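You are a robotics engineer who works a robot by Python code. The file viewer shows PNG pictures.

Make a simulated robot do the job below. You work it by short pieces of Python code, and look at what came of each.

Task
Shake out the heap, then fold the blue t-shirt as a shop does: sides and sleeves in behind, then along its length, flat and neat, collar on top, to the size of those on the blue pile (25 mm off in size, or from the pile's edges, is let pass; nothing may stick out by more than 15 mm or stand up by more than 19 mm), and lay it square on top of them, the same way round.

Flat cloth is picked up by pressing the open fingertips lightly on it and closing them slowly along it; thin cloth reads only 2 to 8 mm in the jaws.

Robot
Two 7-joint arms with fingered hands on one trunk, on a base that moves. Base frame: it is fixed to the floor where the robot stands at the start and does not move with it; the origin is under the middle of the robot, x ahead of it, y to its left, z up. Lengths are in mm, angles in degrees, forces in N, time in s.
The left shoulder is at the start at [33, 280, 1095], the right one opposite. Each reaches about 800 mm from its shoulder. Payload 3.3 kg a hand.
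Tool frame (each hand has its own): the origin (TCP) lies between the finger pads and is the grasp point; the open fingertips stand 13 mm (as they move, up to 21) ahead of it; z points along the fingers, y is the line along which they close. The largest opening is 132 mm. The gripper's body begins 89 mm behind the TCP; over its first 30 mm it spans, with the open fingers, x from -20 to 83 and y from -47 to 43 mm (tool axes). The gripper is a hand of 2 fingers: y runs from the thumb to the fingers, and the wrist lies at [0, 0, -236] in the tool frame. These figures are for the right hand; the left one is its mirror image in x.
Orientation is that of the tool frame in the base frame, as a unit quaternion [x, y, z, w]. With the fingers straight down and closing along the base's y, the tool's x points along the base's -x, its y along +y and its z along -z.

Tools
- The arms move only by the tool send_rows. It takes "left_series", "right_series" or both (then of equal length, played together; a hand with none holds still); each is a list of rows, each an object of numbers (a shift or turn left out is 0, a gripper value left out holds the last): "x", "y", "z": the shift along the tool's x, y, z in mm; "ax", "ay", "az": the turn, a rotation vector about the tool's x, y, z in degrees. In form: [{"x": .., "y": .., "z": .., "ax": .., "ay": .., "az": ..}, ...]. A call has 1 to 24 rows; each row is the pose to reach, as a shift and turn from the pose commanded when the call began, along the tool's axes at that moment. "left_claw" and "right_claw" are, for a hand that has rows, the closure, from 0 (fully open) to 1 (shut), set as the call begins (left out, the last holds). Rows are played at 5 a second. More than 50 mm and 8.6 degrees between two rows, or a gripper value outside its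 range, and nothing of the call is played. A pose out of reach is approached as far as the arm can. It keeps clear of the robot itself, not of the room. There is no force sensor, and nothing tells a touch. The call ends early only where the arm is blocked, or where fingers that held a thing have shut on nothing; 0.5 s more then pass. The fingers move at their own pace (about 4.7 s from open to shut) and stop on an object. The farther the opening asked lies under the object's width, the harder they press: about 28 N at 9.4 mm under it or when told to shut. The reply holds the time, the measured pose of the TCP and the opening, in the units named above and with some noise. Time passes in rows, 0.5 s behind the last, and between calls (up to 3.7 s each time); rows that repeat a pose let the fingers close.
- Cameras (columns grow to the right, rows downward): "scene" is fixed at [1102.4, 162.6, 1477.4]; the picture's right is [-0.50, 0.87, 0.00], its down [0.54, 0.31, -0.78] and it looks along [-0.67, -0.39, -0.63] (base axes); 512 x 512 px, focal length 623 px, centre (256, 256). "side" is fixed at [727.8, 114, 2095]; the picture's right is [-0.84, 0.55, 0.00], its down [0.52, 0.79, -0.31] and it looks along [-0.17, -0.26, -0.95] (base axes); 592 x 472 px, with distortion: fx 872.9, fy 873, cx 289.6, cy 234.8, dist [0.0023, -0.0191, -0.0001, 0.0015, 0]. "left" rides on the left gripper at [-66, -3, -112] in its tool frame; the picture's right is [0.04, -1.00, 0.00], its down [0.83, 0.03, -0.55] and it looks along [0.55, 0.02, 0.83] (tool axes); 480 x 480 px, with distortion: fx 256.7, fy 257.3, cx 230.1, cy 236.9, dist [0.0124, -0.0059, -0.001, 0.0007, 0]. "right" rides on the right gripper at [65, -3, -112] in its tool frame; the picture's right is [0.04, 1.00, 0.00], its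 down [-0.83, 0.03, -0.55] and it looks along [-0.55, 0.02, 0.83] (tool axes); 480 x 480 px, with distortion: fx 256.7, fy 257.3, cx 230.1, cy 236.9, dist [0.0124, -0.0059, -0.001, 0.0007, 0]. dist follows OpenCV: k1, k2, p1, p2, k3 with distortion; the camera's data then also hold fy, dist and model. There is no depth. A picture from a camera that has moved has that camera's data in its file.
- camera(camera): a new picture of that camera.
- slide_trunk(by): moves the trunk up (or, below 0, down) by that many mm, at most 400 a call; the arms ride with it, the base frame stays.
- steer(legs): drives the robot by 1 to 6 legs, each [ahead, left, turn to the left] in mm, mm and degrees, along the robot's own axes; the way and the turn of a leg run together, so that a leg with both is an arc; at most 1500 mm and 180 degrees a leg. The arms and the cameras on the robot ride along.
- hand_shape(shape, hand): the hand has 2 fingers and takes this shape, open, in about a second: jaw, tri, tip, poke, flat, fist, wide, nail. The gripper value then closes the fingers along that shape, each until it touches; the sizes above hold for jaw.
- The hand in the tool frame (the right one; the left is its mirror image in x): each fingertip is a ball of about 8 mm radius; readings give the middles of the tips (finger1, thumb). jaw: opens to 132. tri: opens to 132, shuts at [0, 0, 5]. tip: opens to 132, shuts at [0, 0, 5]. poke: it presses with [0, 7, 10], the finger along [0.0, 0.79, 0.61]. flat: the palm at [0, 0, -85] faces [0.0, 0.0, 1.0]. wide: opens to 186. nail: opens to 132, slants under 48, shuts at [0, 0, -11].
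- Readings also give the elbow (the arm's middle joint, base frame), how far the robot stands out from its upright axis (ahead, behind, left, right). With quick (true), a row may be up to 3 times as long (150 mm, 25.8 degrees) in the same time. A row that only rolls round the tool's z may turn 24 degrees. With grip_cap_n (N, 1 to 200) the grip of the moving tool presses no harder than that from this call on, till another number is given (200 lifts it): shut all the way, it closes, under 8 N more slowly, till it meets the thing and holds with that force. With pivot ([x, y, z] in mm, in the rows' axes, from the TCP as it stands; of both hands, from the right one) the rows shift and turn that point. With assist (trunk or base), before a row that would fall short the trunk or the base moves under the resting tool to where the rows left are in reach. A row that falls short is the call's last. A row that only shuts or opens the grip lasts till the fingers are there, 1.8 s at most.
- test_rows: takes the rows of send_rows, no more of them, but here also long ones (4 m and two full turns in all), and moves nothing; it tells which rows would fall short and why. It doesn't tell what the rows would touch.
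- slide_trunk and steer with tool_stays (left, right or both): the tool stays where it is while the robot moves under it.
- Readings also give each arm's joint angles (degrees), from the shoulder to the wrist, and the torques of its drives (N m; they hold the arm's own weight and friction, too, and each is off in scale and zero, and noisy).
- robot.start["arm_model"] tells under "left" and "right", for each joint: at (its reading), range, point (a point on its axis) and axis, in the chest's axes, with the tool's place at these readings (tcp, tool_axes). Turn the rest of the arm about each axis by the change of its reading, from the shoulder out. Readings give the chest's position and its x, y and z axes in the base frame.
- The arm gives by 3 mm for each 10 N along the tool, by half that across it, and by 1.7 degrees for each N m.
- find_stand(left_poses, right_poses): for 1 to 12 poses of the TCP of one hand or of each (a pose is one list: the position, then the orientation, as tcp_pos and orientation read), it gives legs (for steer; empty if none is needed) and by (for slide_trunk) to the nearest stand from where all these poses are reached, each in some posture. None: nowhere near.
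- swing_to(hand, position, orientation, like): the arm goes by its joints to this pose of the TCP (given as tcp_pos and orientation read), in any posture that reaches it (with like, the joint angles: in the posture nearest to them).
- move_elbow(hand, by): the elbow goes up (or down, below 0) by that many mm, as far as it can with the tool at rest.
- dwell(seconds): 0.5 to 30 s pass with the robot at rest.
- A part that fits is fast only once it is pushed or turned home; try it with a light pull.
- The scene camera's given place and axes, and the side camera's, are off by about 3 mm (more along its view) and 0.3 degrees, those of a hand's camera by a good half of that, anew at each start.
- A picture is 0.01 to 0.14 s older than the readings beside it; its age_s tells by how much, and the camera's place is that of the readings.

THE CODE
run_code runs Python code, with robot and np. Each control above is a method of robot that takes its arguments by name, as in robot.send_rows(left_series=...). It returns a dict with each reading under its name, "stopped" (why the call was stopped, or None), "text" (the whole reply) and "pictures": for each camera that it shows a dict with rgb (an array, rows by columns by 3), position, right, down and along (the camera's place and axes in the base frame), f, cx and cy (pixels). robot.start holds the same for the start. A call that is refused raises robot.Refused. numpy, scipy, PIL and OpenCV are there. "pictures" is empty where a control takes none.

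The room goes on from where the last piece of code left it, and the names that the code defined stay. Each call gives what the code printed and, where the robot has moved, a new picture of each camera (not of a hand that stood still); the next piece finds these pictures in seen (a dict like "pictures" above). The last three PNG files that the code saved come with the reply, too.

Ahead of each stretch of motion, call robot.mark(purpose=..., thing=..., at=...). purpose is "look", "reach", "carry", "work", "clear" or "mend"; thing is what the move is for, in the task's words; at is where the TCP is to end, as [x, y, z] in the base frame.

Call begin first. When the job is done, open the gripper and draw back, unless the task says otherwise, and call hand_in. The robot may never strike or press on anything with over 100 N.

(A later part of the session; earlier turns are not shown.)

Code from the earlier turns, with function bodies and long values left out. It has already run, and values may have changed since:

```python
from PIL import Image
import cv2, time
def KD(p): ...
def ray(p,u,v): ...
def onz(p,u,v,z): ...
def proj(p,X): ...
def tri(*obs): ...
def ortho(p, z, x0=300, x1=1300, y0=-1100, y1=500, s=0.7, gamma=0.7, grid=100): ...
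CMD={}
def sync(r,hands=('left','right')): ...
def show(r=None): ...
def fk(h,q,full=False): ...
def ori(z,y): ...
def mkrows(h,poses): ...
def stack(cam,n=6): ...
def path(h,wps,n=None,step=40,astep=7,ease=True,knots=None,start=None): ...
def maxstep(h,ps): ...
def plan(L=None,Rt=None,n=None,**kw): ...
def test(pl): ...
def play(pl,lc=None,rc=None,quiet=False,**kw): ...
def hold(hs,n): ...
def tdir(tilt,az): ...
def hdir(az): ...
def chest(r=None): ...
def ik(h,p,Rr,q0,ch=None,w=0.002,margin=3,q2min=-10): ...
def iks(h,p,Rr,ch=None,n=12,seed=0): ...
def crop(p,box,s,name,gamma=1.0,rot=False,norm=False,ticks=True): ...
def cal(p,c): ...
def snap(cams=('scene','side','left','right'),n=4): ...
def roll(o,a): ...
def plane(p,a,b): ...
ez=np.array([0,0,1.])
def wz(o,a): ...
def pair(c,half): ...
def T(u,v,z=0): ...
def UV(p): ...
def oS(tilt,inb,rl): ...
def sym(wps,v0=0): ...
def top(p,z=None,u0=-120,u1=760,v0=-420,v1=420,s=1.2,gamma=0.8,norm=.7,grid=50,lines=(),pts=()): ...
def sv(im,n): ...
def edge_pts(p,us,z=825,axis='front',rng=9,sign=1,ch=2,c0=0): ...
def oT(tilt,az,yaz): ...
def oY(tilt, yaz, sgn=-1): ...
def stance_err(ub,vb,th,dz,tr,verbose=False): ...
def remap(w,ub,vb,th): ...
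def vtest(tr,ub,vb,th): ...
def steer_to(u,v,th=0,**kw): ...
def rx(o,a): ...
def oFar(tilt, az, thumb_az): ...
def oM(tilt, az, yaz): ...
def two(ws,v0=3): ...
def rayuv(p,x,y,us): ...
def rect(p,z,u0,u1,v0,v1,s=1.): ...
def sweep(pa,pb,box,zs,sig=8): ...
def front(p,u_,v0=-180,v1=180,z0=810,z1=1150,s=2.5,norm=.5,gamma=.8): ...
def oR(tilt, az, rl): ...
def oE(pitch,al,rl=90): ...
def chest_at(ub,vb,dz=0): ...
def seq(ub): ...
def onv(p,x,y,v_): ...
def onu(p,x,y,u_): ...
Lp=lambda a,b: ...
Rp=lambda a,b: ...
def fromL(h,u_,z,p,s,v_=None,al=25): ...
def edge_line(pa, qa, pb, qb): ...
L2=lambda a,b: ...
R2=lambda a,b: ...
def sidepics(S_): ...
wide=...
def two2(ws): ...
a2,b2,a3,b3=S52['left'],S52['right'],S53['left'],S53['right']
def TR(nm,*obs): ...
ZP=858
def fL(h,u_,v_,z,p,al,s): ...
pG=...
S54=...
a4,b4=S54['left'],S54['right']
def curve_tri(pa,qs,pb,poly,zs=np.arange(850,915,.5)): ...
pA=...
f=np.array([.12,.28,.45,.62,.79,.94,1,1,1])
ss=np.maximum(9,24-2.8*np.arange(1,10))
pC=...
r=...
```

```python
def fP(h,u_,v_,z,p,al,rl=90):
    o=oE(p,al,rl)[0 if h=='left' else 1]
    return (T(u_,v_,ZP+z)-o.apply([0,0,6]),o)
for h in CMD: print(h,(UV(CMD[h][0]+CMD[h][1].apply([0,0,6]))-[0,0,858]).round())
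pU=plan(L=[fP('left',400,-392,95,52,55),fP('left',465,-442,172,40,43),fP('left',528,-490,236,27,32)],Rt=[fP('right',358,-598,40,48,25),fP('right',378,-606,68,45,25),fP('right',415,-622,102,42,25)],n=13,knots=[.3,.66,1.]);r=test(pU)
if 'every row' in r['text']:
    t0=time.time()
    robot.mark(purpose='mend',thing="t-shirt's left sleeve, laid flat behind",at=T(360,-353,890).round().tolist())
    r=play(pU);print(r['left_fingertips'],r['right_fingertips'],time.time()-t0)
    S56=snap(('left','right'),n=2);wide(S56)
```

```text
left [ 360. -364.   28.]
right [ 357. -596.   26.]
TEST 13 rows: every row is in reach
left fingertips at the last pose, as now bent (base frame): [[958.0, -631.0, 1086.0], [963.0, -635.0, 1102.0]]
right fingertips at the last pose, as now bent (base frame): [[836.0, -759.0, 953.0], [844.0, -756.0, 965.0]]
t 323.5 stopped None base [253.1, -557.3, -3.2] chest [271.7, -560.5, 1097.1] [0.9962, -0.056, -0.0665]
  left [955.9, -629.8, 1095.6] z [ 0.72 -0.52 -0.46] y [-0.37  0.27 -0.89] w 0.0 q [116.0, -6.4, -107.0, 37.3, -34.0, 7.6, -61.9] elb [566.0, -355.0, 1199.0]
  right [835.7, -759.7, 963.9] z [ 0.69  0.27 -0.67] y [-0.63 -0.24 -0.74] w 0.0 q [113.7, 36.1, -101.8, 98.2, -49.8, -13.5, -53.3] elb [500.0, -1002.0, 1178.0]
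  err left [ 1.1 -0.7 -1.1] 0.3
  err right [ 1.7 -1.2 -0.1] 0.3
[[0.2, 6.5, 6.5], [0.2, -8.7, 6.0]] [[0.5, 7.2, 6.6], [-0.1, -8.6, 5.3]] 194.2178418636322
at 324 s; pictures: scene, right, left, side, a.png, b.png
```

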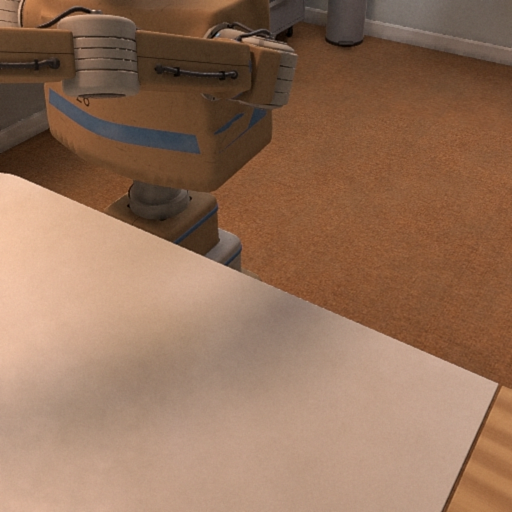

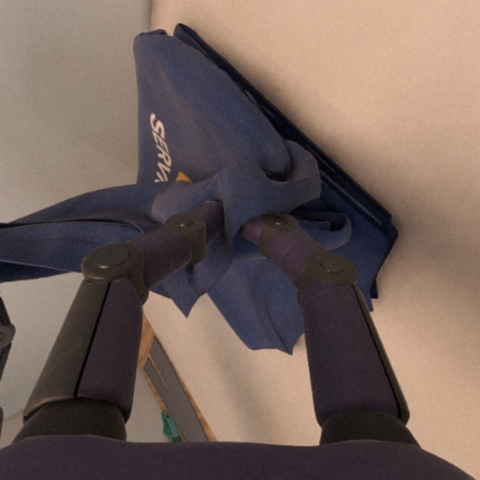

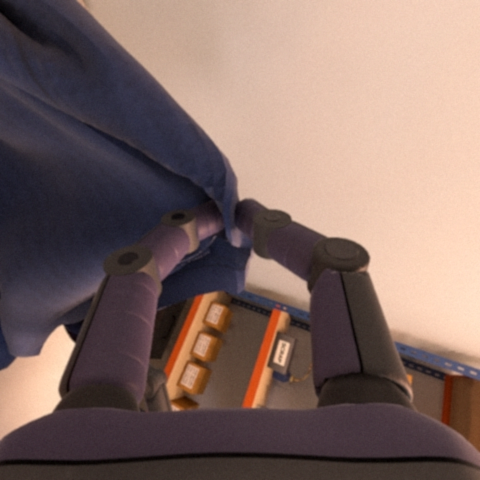

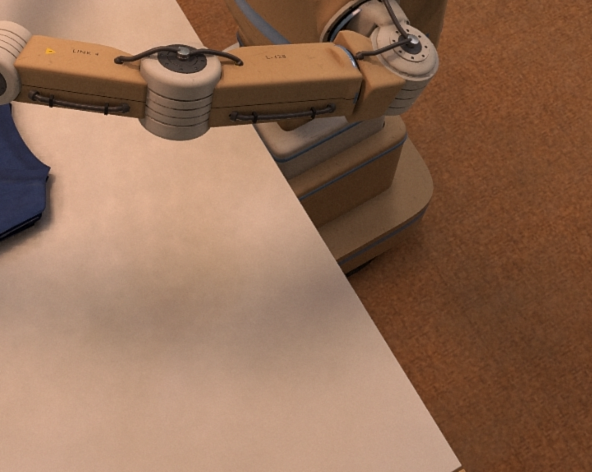

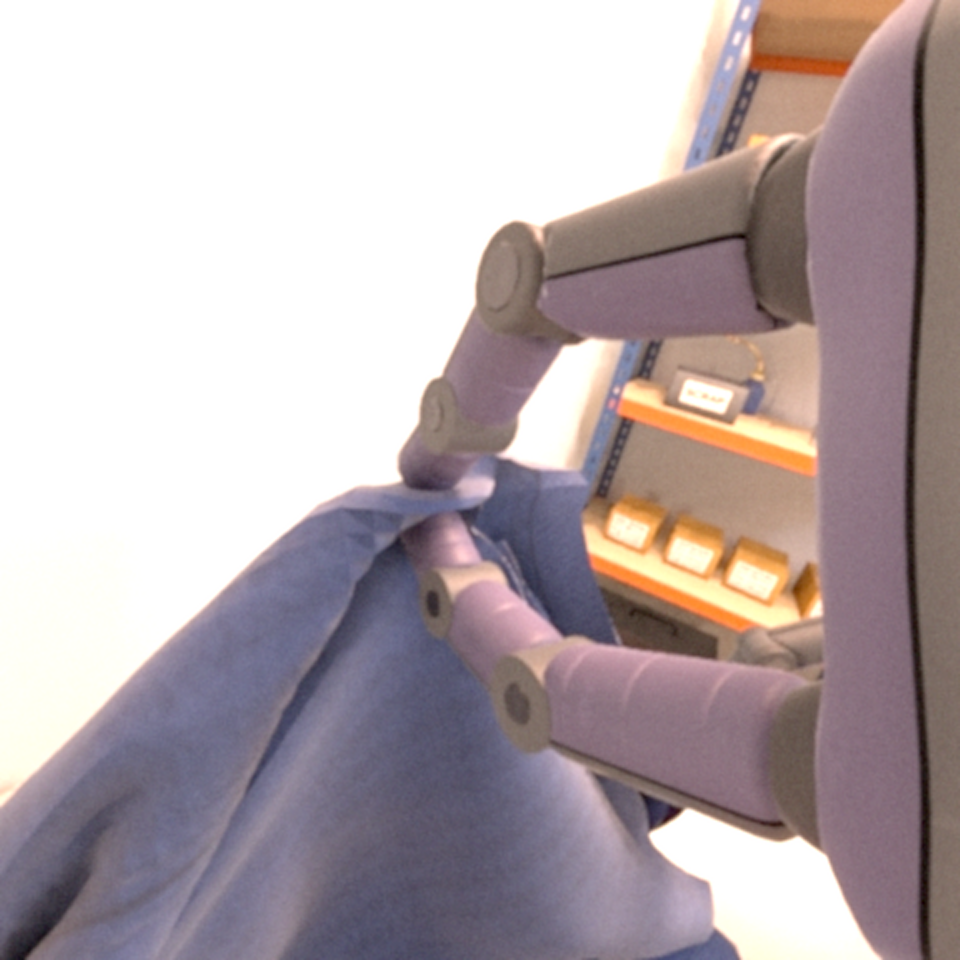

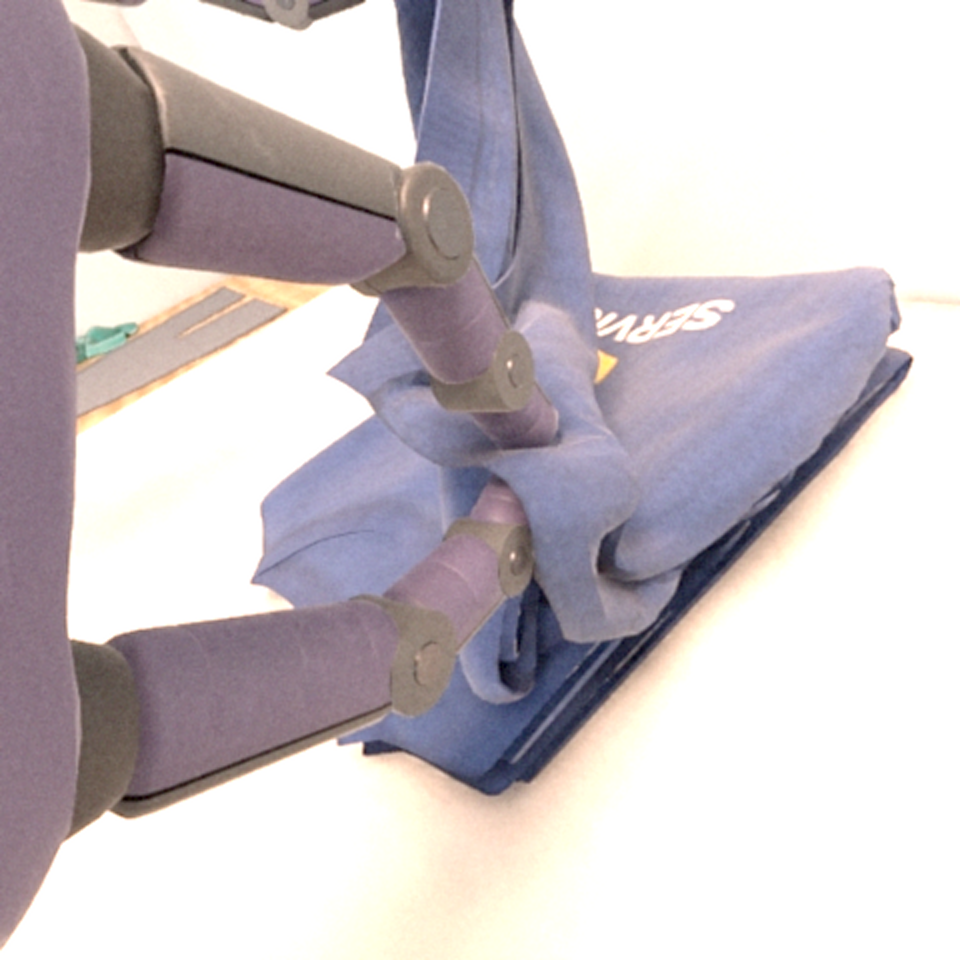

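```python
S57=snap(('left','right','side'),n=5)
crop(S57['side'],(0,80,80,260),5.5,'c.png',0.8,norm=.33)
crop(S57['left'],(0,100,280,400),3.4,'a.png',.7,norm=.42);crop(S57['right'],(130,130,420,380),3.6,'b.png',.7,norm=.36)
for f in ('a.png','b.png'): Image.open(f).rotate(90 if f=='a.png' else -90,expand=True).save(f)
print({c:UV(p['position']).round().tolist() for c,p in S57.items()})
```

```text
{'left': [476.0, -381.0, 1149.0], 'right': [368.0, -718.0, 1040.0], 'side': [250.0, 240.0, 2095.0]}
at 324 s; pictures: c.png, a.png, b.png
```

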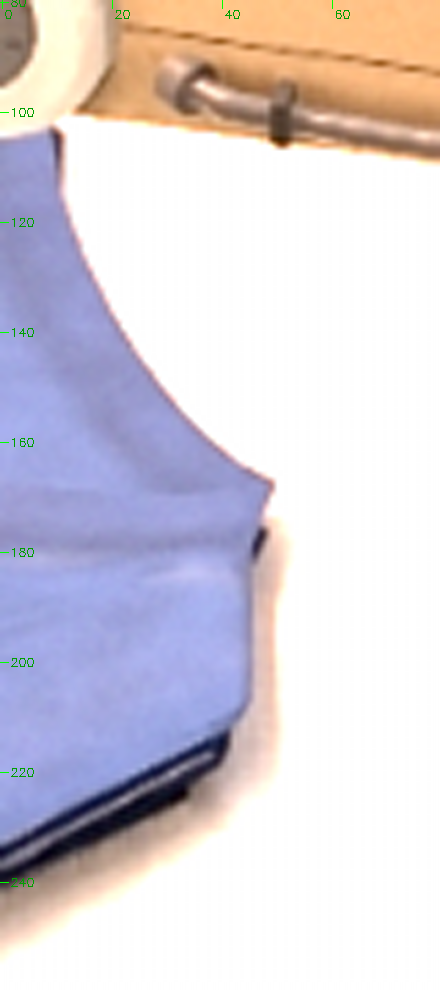

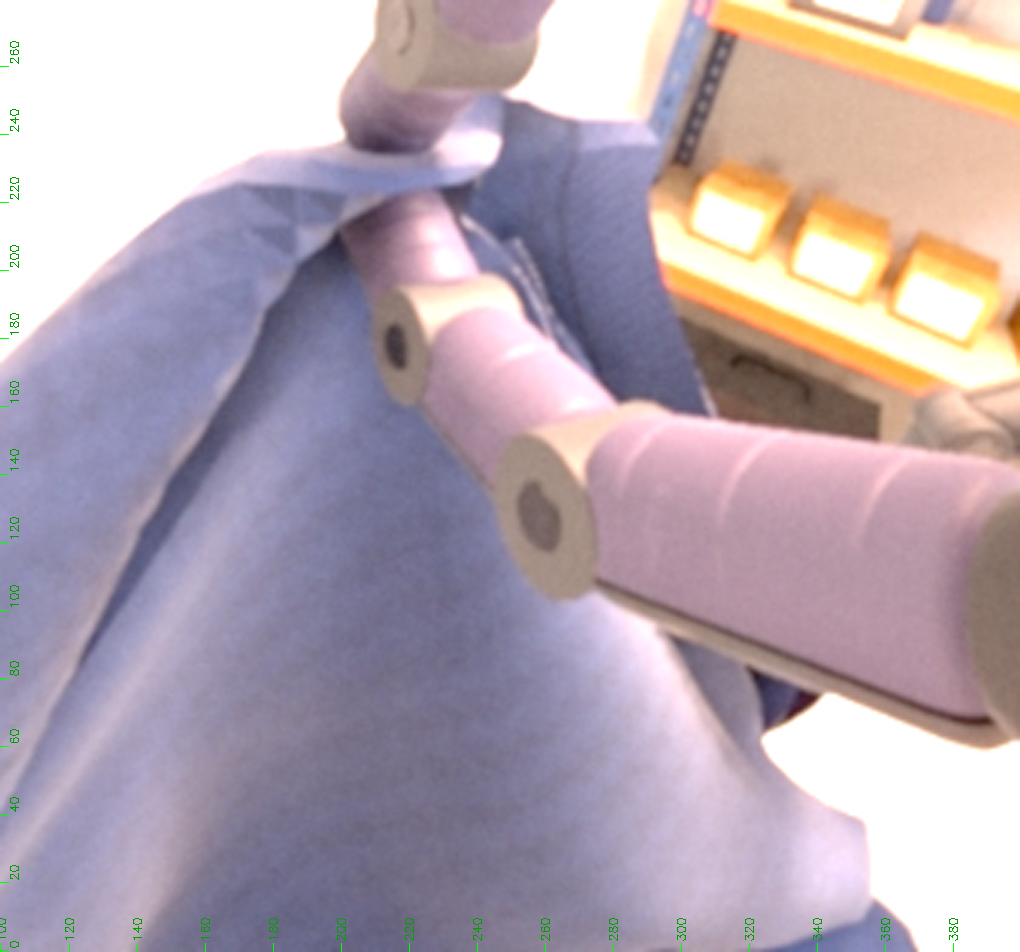

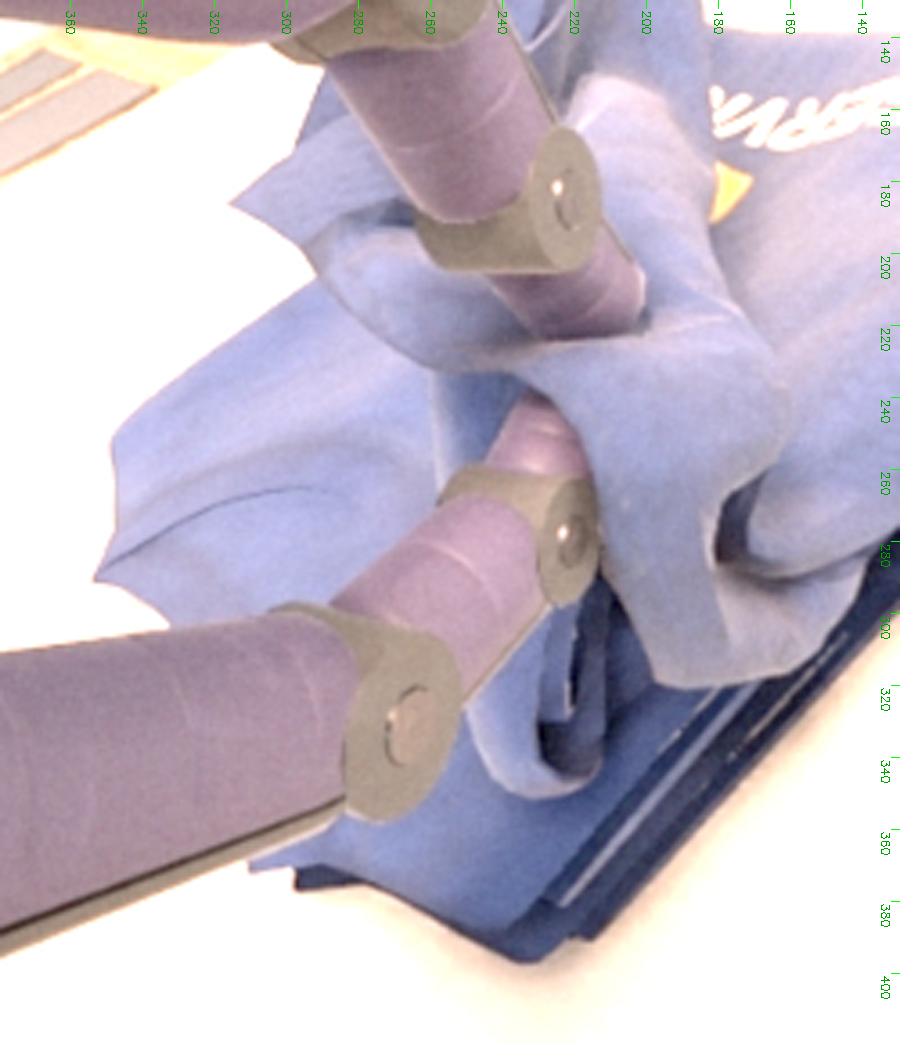

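```python
pD=plan(L=[fP('left',460,-438,178,40,43),fP('left',392,-384,98,50,52),fP('left',358,-359,30,52,58)],Rt=[fP('right',378,-610,72,45,25),fP('right',358,-602,48,46,25),fP('right',355,-600,32,46,25)],n=13,knots=[.33,.68,1.]);r=test(pD)
if 'every row' in r['text']:
    t0=time.time()
    r=play(pD);print(r['left_fingertips'],r['right_fingertips'],time.time()-t0)
    S58=snap(('left','right'),n=3);wide(S58)
```

```text
TEST 13 rows: every row is in reach
left fingertips at the last pose, as now bent (base frame): [[796.0, -487.0, 883.0], [802.0, -498.0, 893.0]]
right fingertips at the last pose, as now bent (base frame): [[777.0, -733.0, 884.0], [786.0, -730.0, 895.0]]
t 327.6 stopped None base [253.1, -557.3, -3.2] chest [271.5, -559.5, 1096.4] [0.9962, -0.056, -0.0665]
  left [797.7, -488.2, 892.2] z [ 0.29 -0.54 -0.79] y [-0.37  0.7  -0.61] w 0.0 q [112.4, 29.0, -113.2, 89.6, -37.4, 12.3, -79.3] elb [565.0, -176.0, 1172.0]
  right [777.4, -732.9, 894.2] z [ 0.65  0.25 -0.72] y [-0.67 -0.26 -0.69] w 0.0 q [108.1, 35.1, -103.4, 111.5, -52.4, -25.0, -43.1] elb [510.0, -998.0, 1154.0]
  err left [ 1.7 -0.7 -0.5] 0.4
  err right [ 1.7 -0.3 -0.1] 0.1
[[0.2, 6.5, 6.5], [-0.2, -9.1, 4.7]] [[0.5, 7.2, 6.6], [-0.1, -8.6, 5.3]] 164.424946308136
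at 329 s; pictures: scene, right, left, side, a.png, b.png
```

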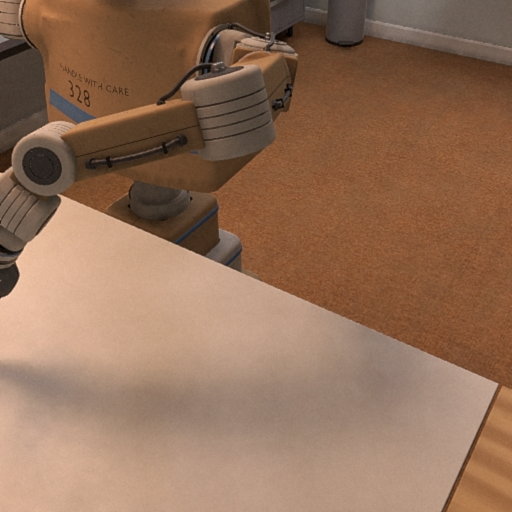

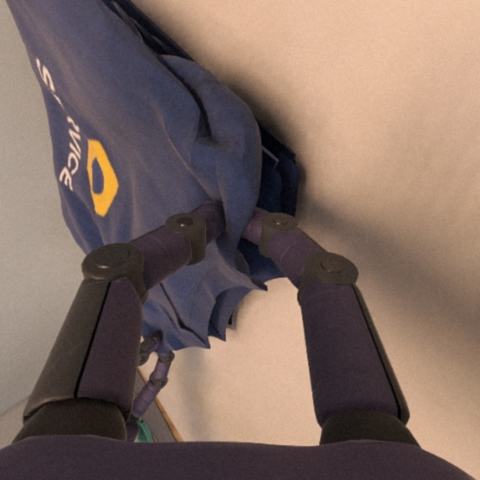

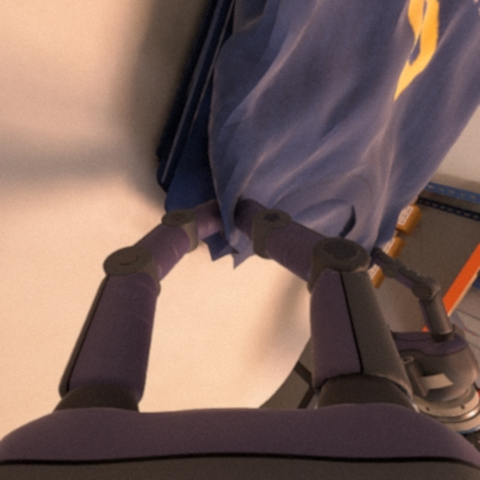

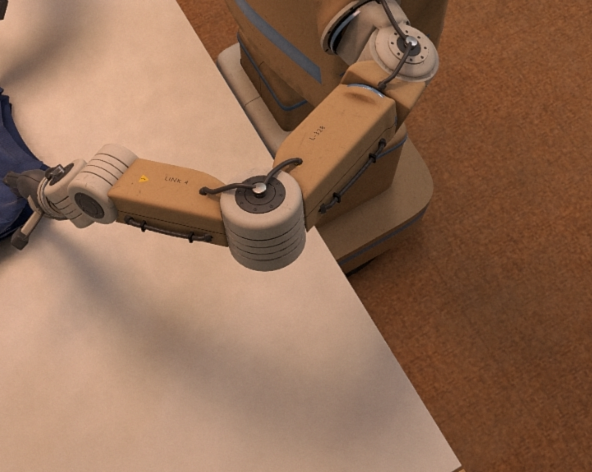

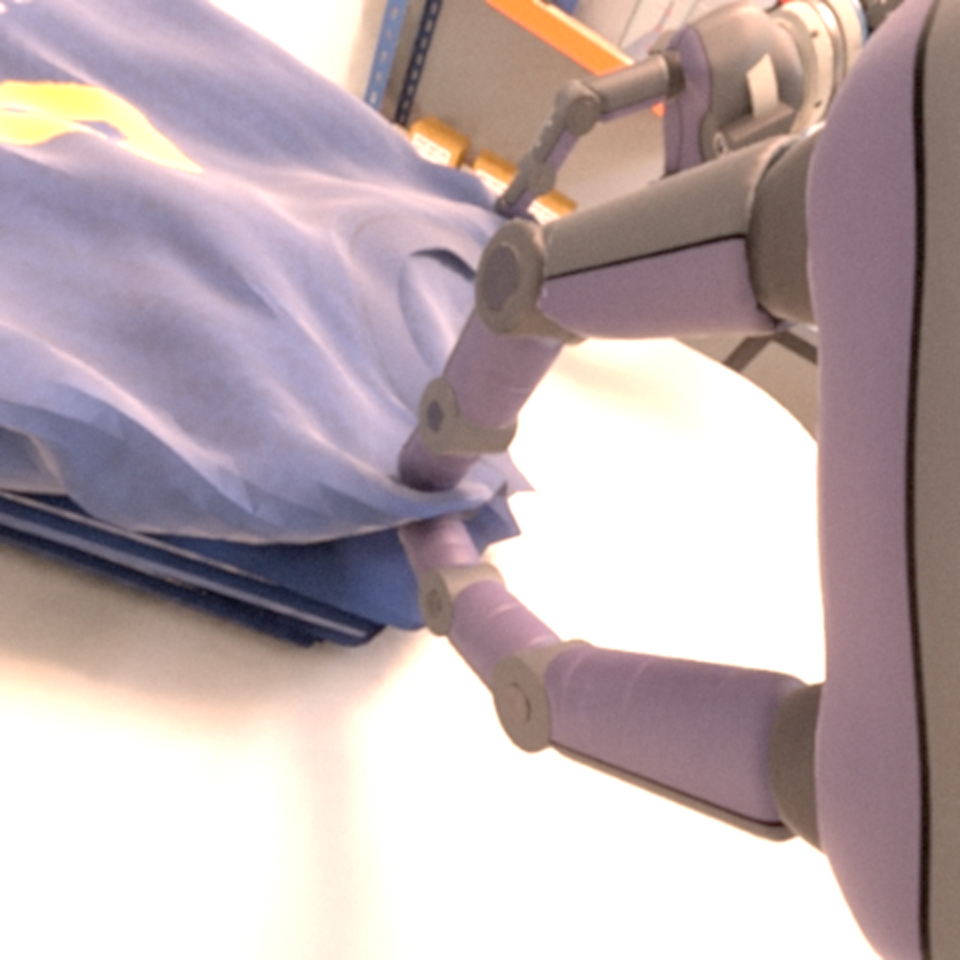

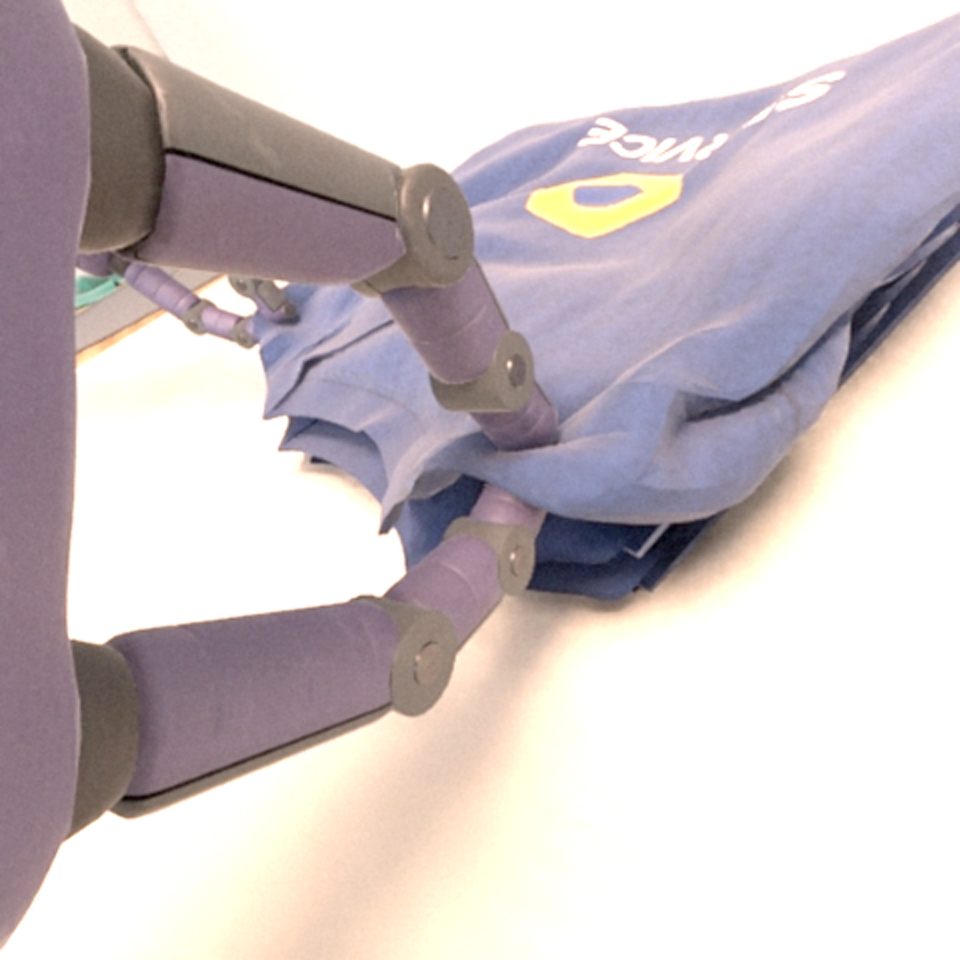

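```python
lf,rt=S58['left'],S58['right']
for nm,a,b in [('hex near-R',(203,172),(588,238)),('hex R',(100,88),(682,195)),('Ltip',(535,490),(265,417))]:
    TR(nm,(lf,*Lp(*a)),(rt,*Rp(*b)))
pD=plan(L=[fP('left',353,-347,27,52,58)],Rt=[fP('right',368,-604,70,44,25),fP('right',398,-610,112,42,25)],n=6);r=test(pD)
if 'every row' in r['text']:
    t0=time.time()
    robot.mark(purpose='mend',thing="t-shirt's hem, drawn flat again",at=T(395,-612,974).round().tolist())
    r=play(pD);print(r['left_fingertips'],r['right_fingertips'],time.time()-t0)
    S59=snap(('left','right'),n=3);wide(S59)
    crop(S59['right'],(180,130,440,380),3.6,'c.png',.7,norm=.3);Image.open('c.png').rotate(-90,expand=True).save('c.png')
```

```text
hex near-R [ 487. -497.   17.] [1.7, 1.7]
hex R [ 537. -516.   17.] [1.9, 1.9]
Ltip [ 318. -408.    6.] [0.7, 0.7]
TEST 6 rows: every row is in reach
left fingertips at the last pose, as now bent (base frame): [[792.0, -474.0, 880.0], [798.0, -485.0, 891.0]]
right fingertips at the last pose, as now bent (base frame): [[819.0, -746.0, 963.0], [828.0, -743.0, 975.0]]
t 330.2 stopped None base [253.1, -557.3, -3.2] chest [271.5, -559.2, 1096.8] [0.9962, -0.056, -0.0664]
  left [793.4, -476.1, 889.1] z [ 0.29 -0.54 -0.79] y [-0.37  0.7  -0.61] w 0.0 q [112.4, 31.5, -113.6, 91.7, -37.1, 11.8, -80.1] elb [560.0, -165.0, 1170.0]
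  right [819.9, -744.6, 973.8] z [ 0.69  0.27 -0.67] y [-0.62 -0.25 -0.74] w 0.0 q [115.3, 35.3, -100.4, 102.3, -53.1, -15.4, -48.2] elb [500.0, -999.0, 1186.0]
  err left [ 1.6 -0.9 -0.6] 0.2
  err right [ 2.1  0.8 -0.2] 0.2
[[0.2, 6.5, 6.5], [-0.2, -9.1, 4.7]] [[0.5, 7.2, 6.6], [-0.3, -6.8, 5.1]] 152.837988615036
at 335 s; pictures: scene, right, left, side, a.png, b.png, c.png
```

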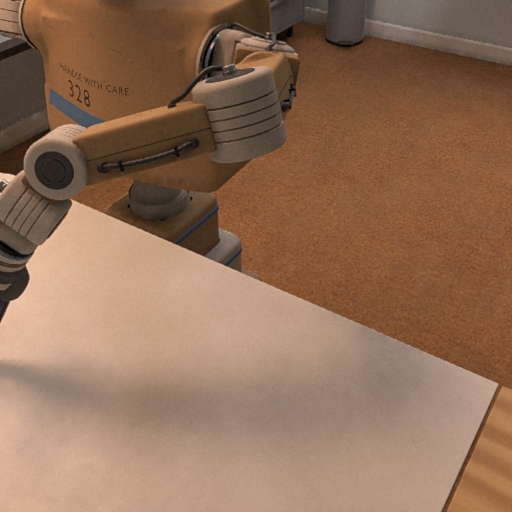

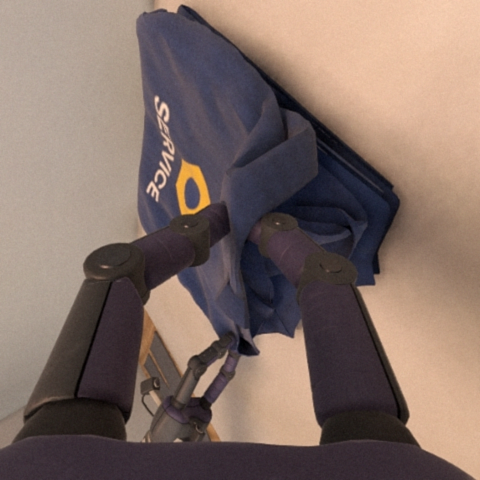

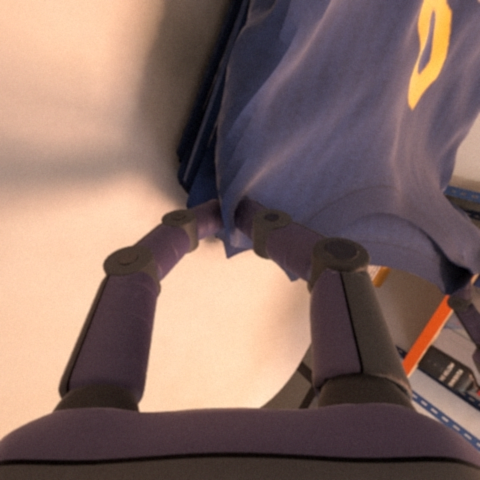

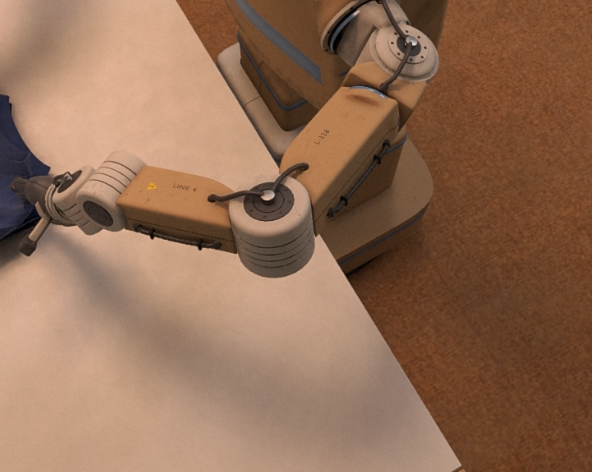

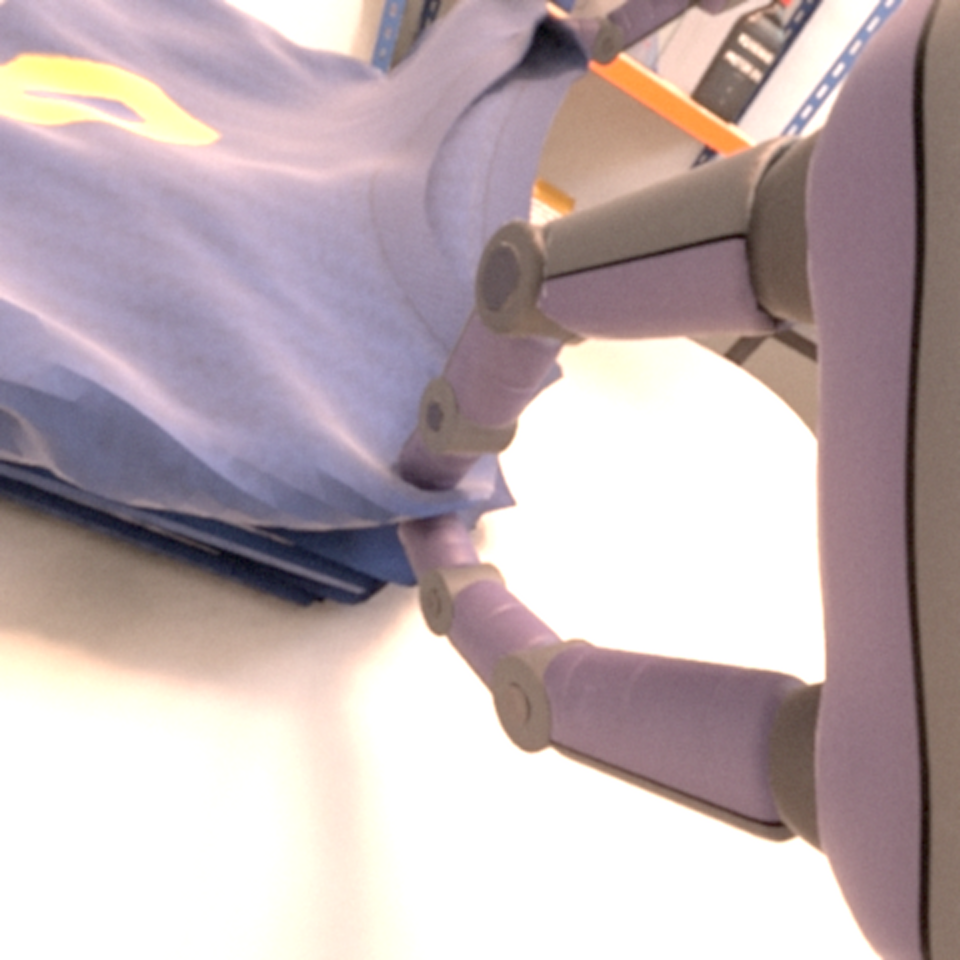

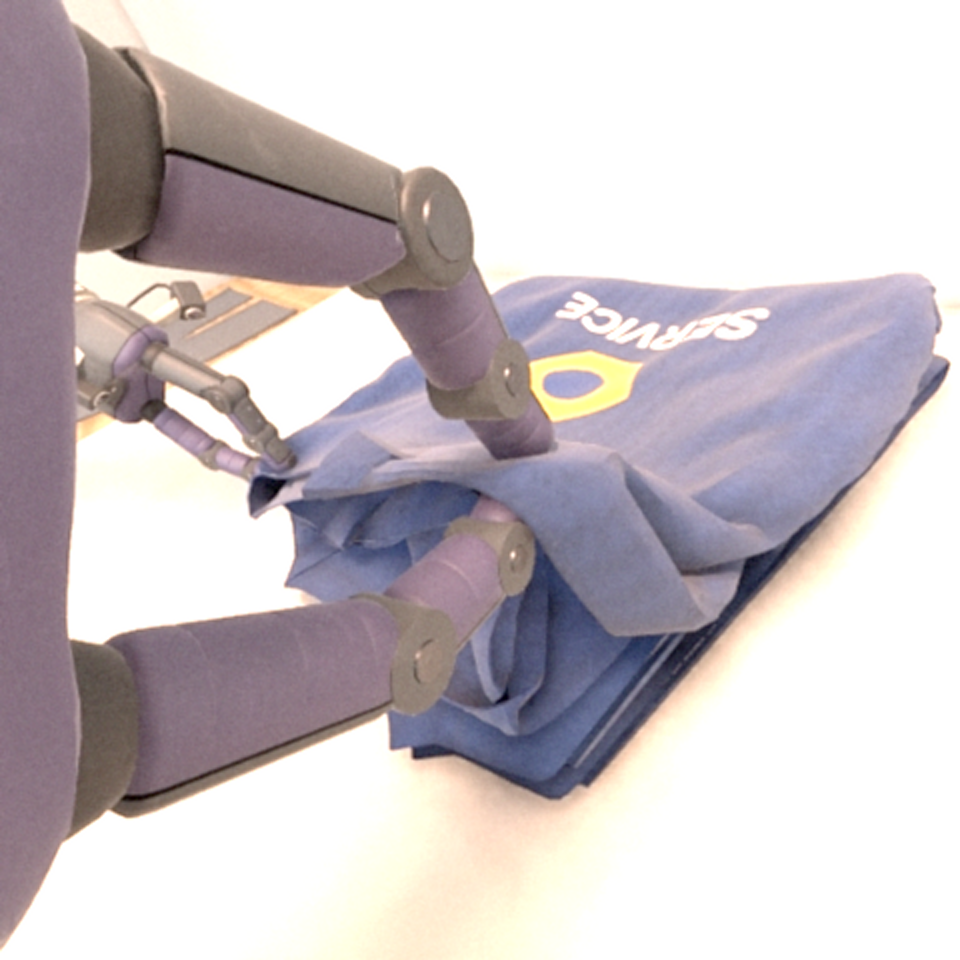

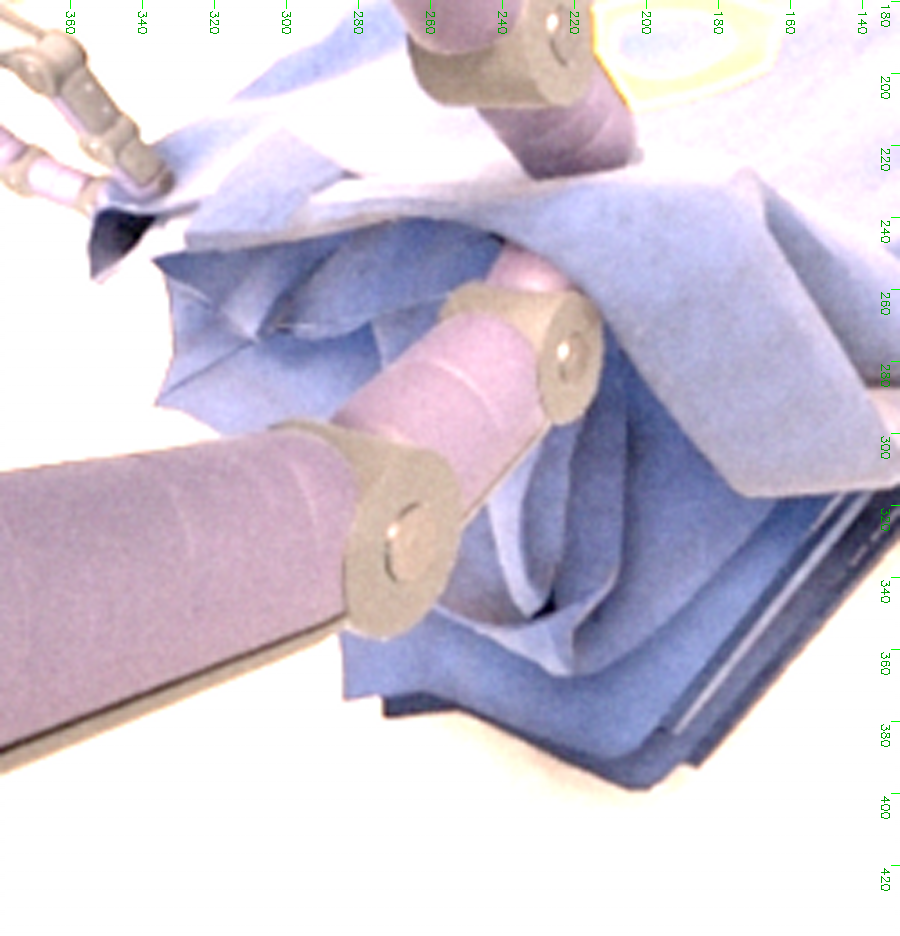

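```python
S60=snap(('right',),n=8);rt=S60['right']
crop(rt,(235,170,405,345),6,'a.png',.75,norm=.24);Image.open('a.png').rotate(-90,expand=True).save('a.png')
sv(top(rt,z=864,u0=290,u1=520,v0=-650,v1=-320,s=3,grid=25,norm=.27),'b.png')
print(UV(rt['position']).round())
for nm,q in [('corner',(366,220)),('side',(322,163)),('lower edge',(348,263)),('loop',(350,229)),('left round',(273,308)),('pile corner',(390,213))]:
    print(nm,[(UV(onz(rt,*q,z))-[0,0,858]).round().tolist() for z in (860,870,880)])
```

```text
[ 350. -704. 1049.]
corner [[360.0, -599.0, 2.0], [360.0, -605.0, 12.0], [359.0, -610.0, 22.0]]
side [[414.0, -608.0, 2.0], [411.0, -613.0, 12.0], [408.0, -618.0, 22.0]]
lower edge [[344.0, -561.0, 2.0], [344.0, -569.0, 12.0], [344.0, -576.0, 22.0]]
loop [[363.0, -585.0, 2.0], [362.0, -591.0, 12.0], [362.0, -597.0, 22.0]]
left round [[354.0, -436.0, 2.0], [353.0, -450.0, 12.0], [353.0, -464.0, 22.0]]
pile corner [[353.0, -615.0, 2.0], [353.0, -620.0, 12.0], [353.0, -624.0, 22.0]]
at 336 s; pictures: a.png, b.png
```

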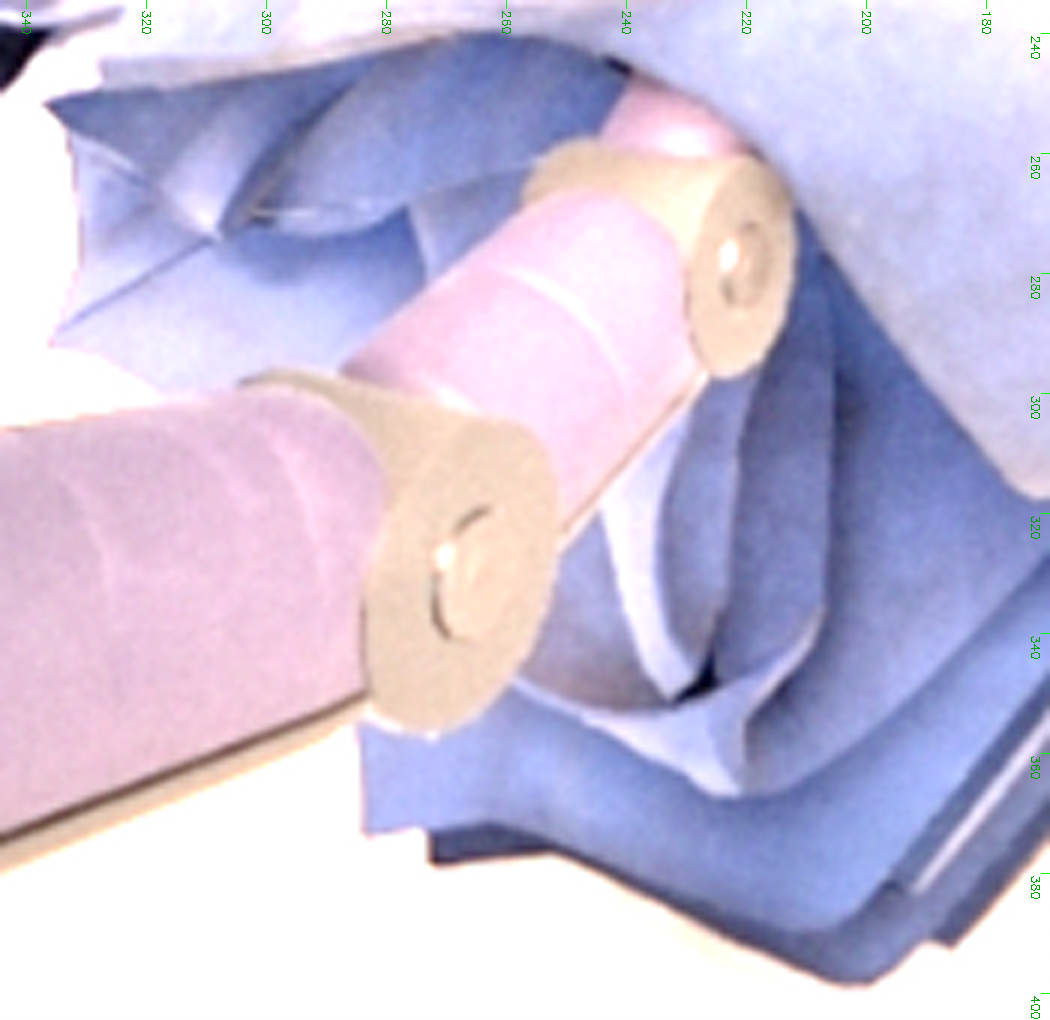

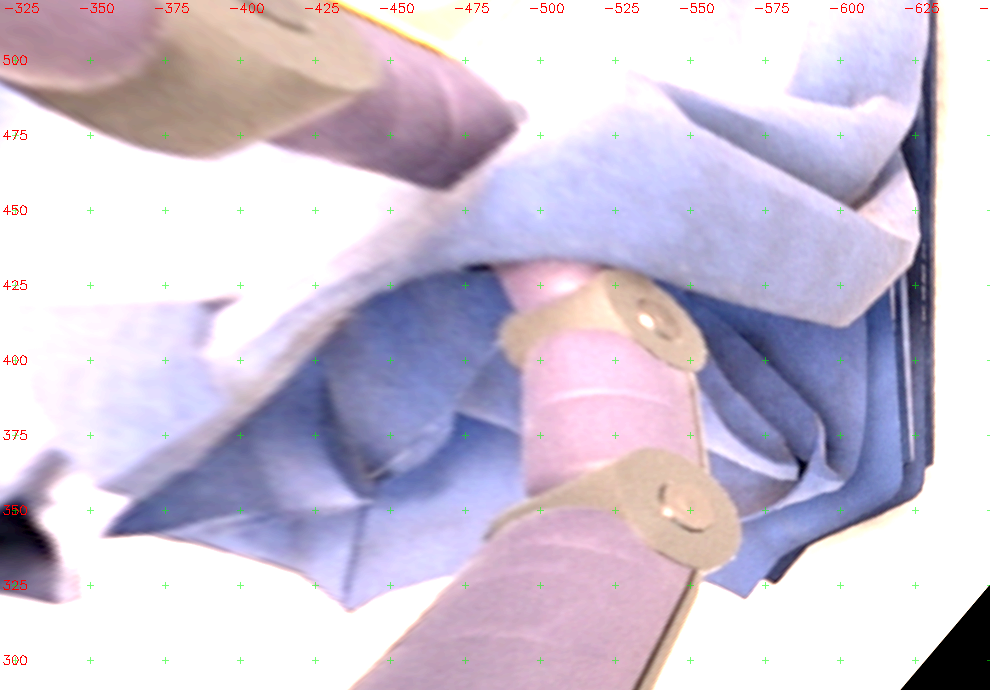

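```python
def release(h,dirv,dist=45,dz0=-3,up=10):
    c,oo=CMD[h];cc=-oo.apply([0,1,0]);d=T(*dirv,0)-T(0,0,0);d/=np.linalg.norm(d)
    return [(c+cc*s+d*f*dist+ez*dz,oo) for s,f,dz in [(1,0,0),(3.5,0,dz0/3),(6,0,dz0*.7),(9,.03,dz0),(11.5,.15,dz0),(13,.38,dz0),(13,.68,dz0),(13,1,up*.3)]]
pr=release('left',(-.6,.8))
pl2=path('left',[(T(285,-345,950),oE(48,58)[0]),(T(290,-425,975),oE(46,58)[0])],n=10,start=pr[-1])
r=test({'left':pr+pl2})
pR=path('right',[fP('right',460,-540,178,37,34),fP('right',520,-468,230,27,32)],n=10)
r2=test({'right':pR})
if 'every row' in r['text'] and 'every row' in r2['text']:
    t0=time.time()
    r=play({'left':pr},lc=.76,quiet=True)
    robot.mark(purpose='mend',thing="t-shirt's right sleeve, laid flat behind",at=T(516,-470,1091).round().tolist())
    r=play({'left':pl2,'right':pR},lc=.55);print(r['left_fingertips'],r['right_fingertips'],time.time()-t0)
    S61=snap(('left','right'),n=3);wide(S61)
    sv(top(S61['left'],z=866,u0=290,u1=600,v0=-650,v1=-300,s=2.8,grid=25,norm=.33),'c.png')
```

```text
TEST 18 rows: every row is in reach
left fingertips at the last pose, as now bent (base frame): [[726.0, -552.0, 965.0], [732.0, -562.0, 977.0]]
TEST 10 rows: every row is in reach
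right fingertips at the last pose, as now bent (base frame): [[952.0, -612.0, 1081.0], [954.0, -610.0, 1093.0]]
t 341.2 stopped None base [253.1, -557.3, -3.2] chest [271.6, -558.9, 1096.9] [0.9962, -0.056, -0.0664]
  left [726.8, -552.1, 974.8] z [ 0.33 -0.61 -0.72] y [-0.35  0.63 -0.69] w 59.2 q [121.0, 28.9, -104.9, 108.2, -40.3, 3.4, -60.9] elb [549.0, -177.0, 1214.0]
  right [949.4, -612.9, 1089.7] z [ 0.78  0.42 -0.45] y [-0.4  -0.22 -0.89] w 0.0 q [114.2, 6.5, -98.0, 53.5, -37.6, -1.8, -67.0] elb [545.0, -860.0, 1196.0]
  err left [ 1.1  0.3 -0.2] 0.3
  err right [ 1.5 -0.6 -1. ] 0.1
[[-0.6, 37.1, 4.3], [-0.4, -37.6, 4.4]] [[-0.6, 8.6, 6.9], [0.5, -4.7, 3.8]] 168.77272772789001
at 342 s; pictures: scene, right, left, side, a.png, b.png, c.png
```

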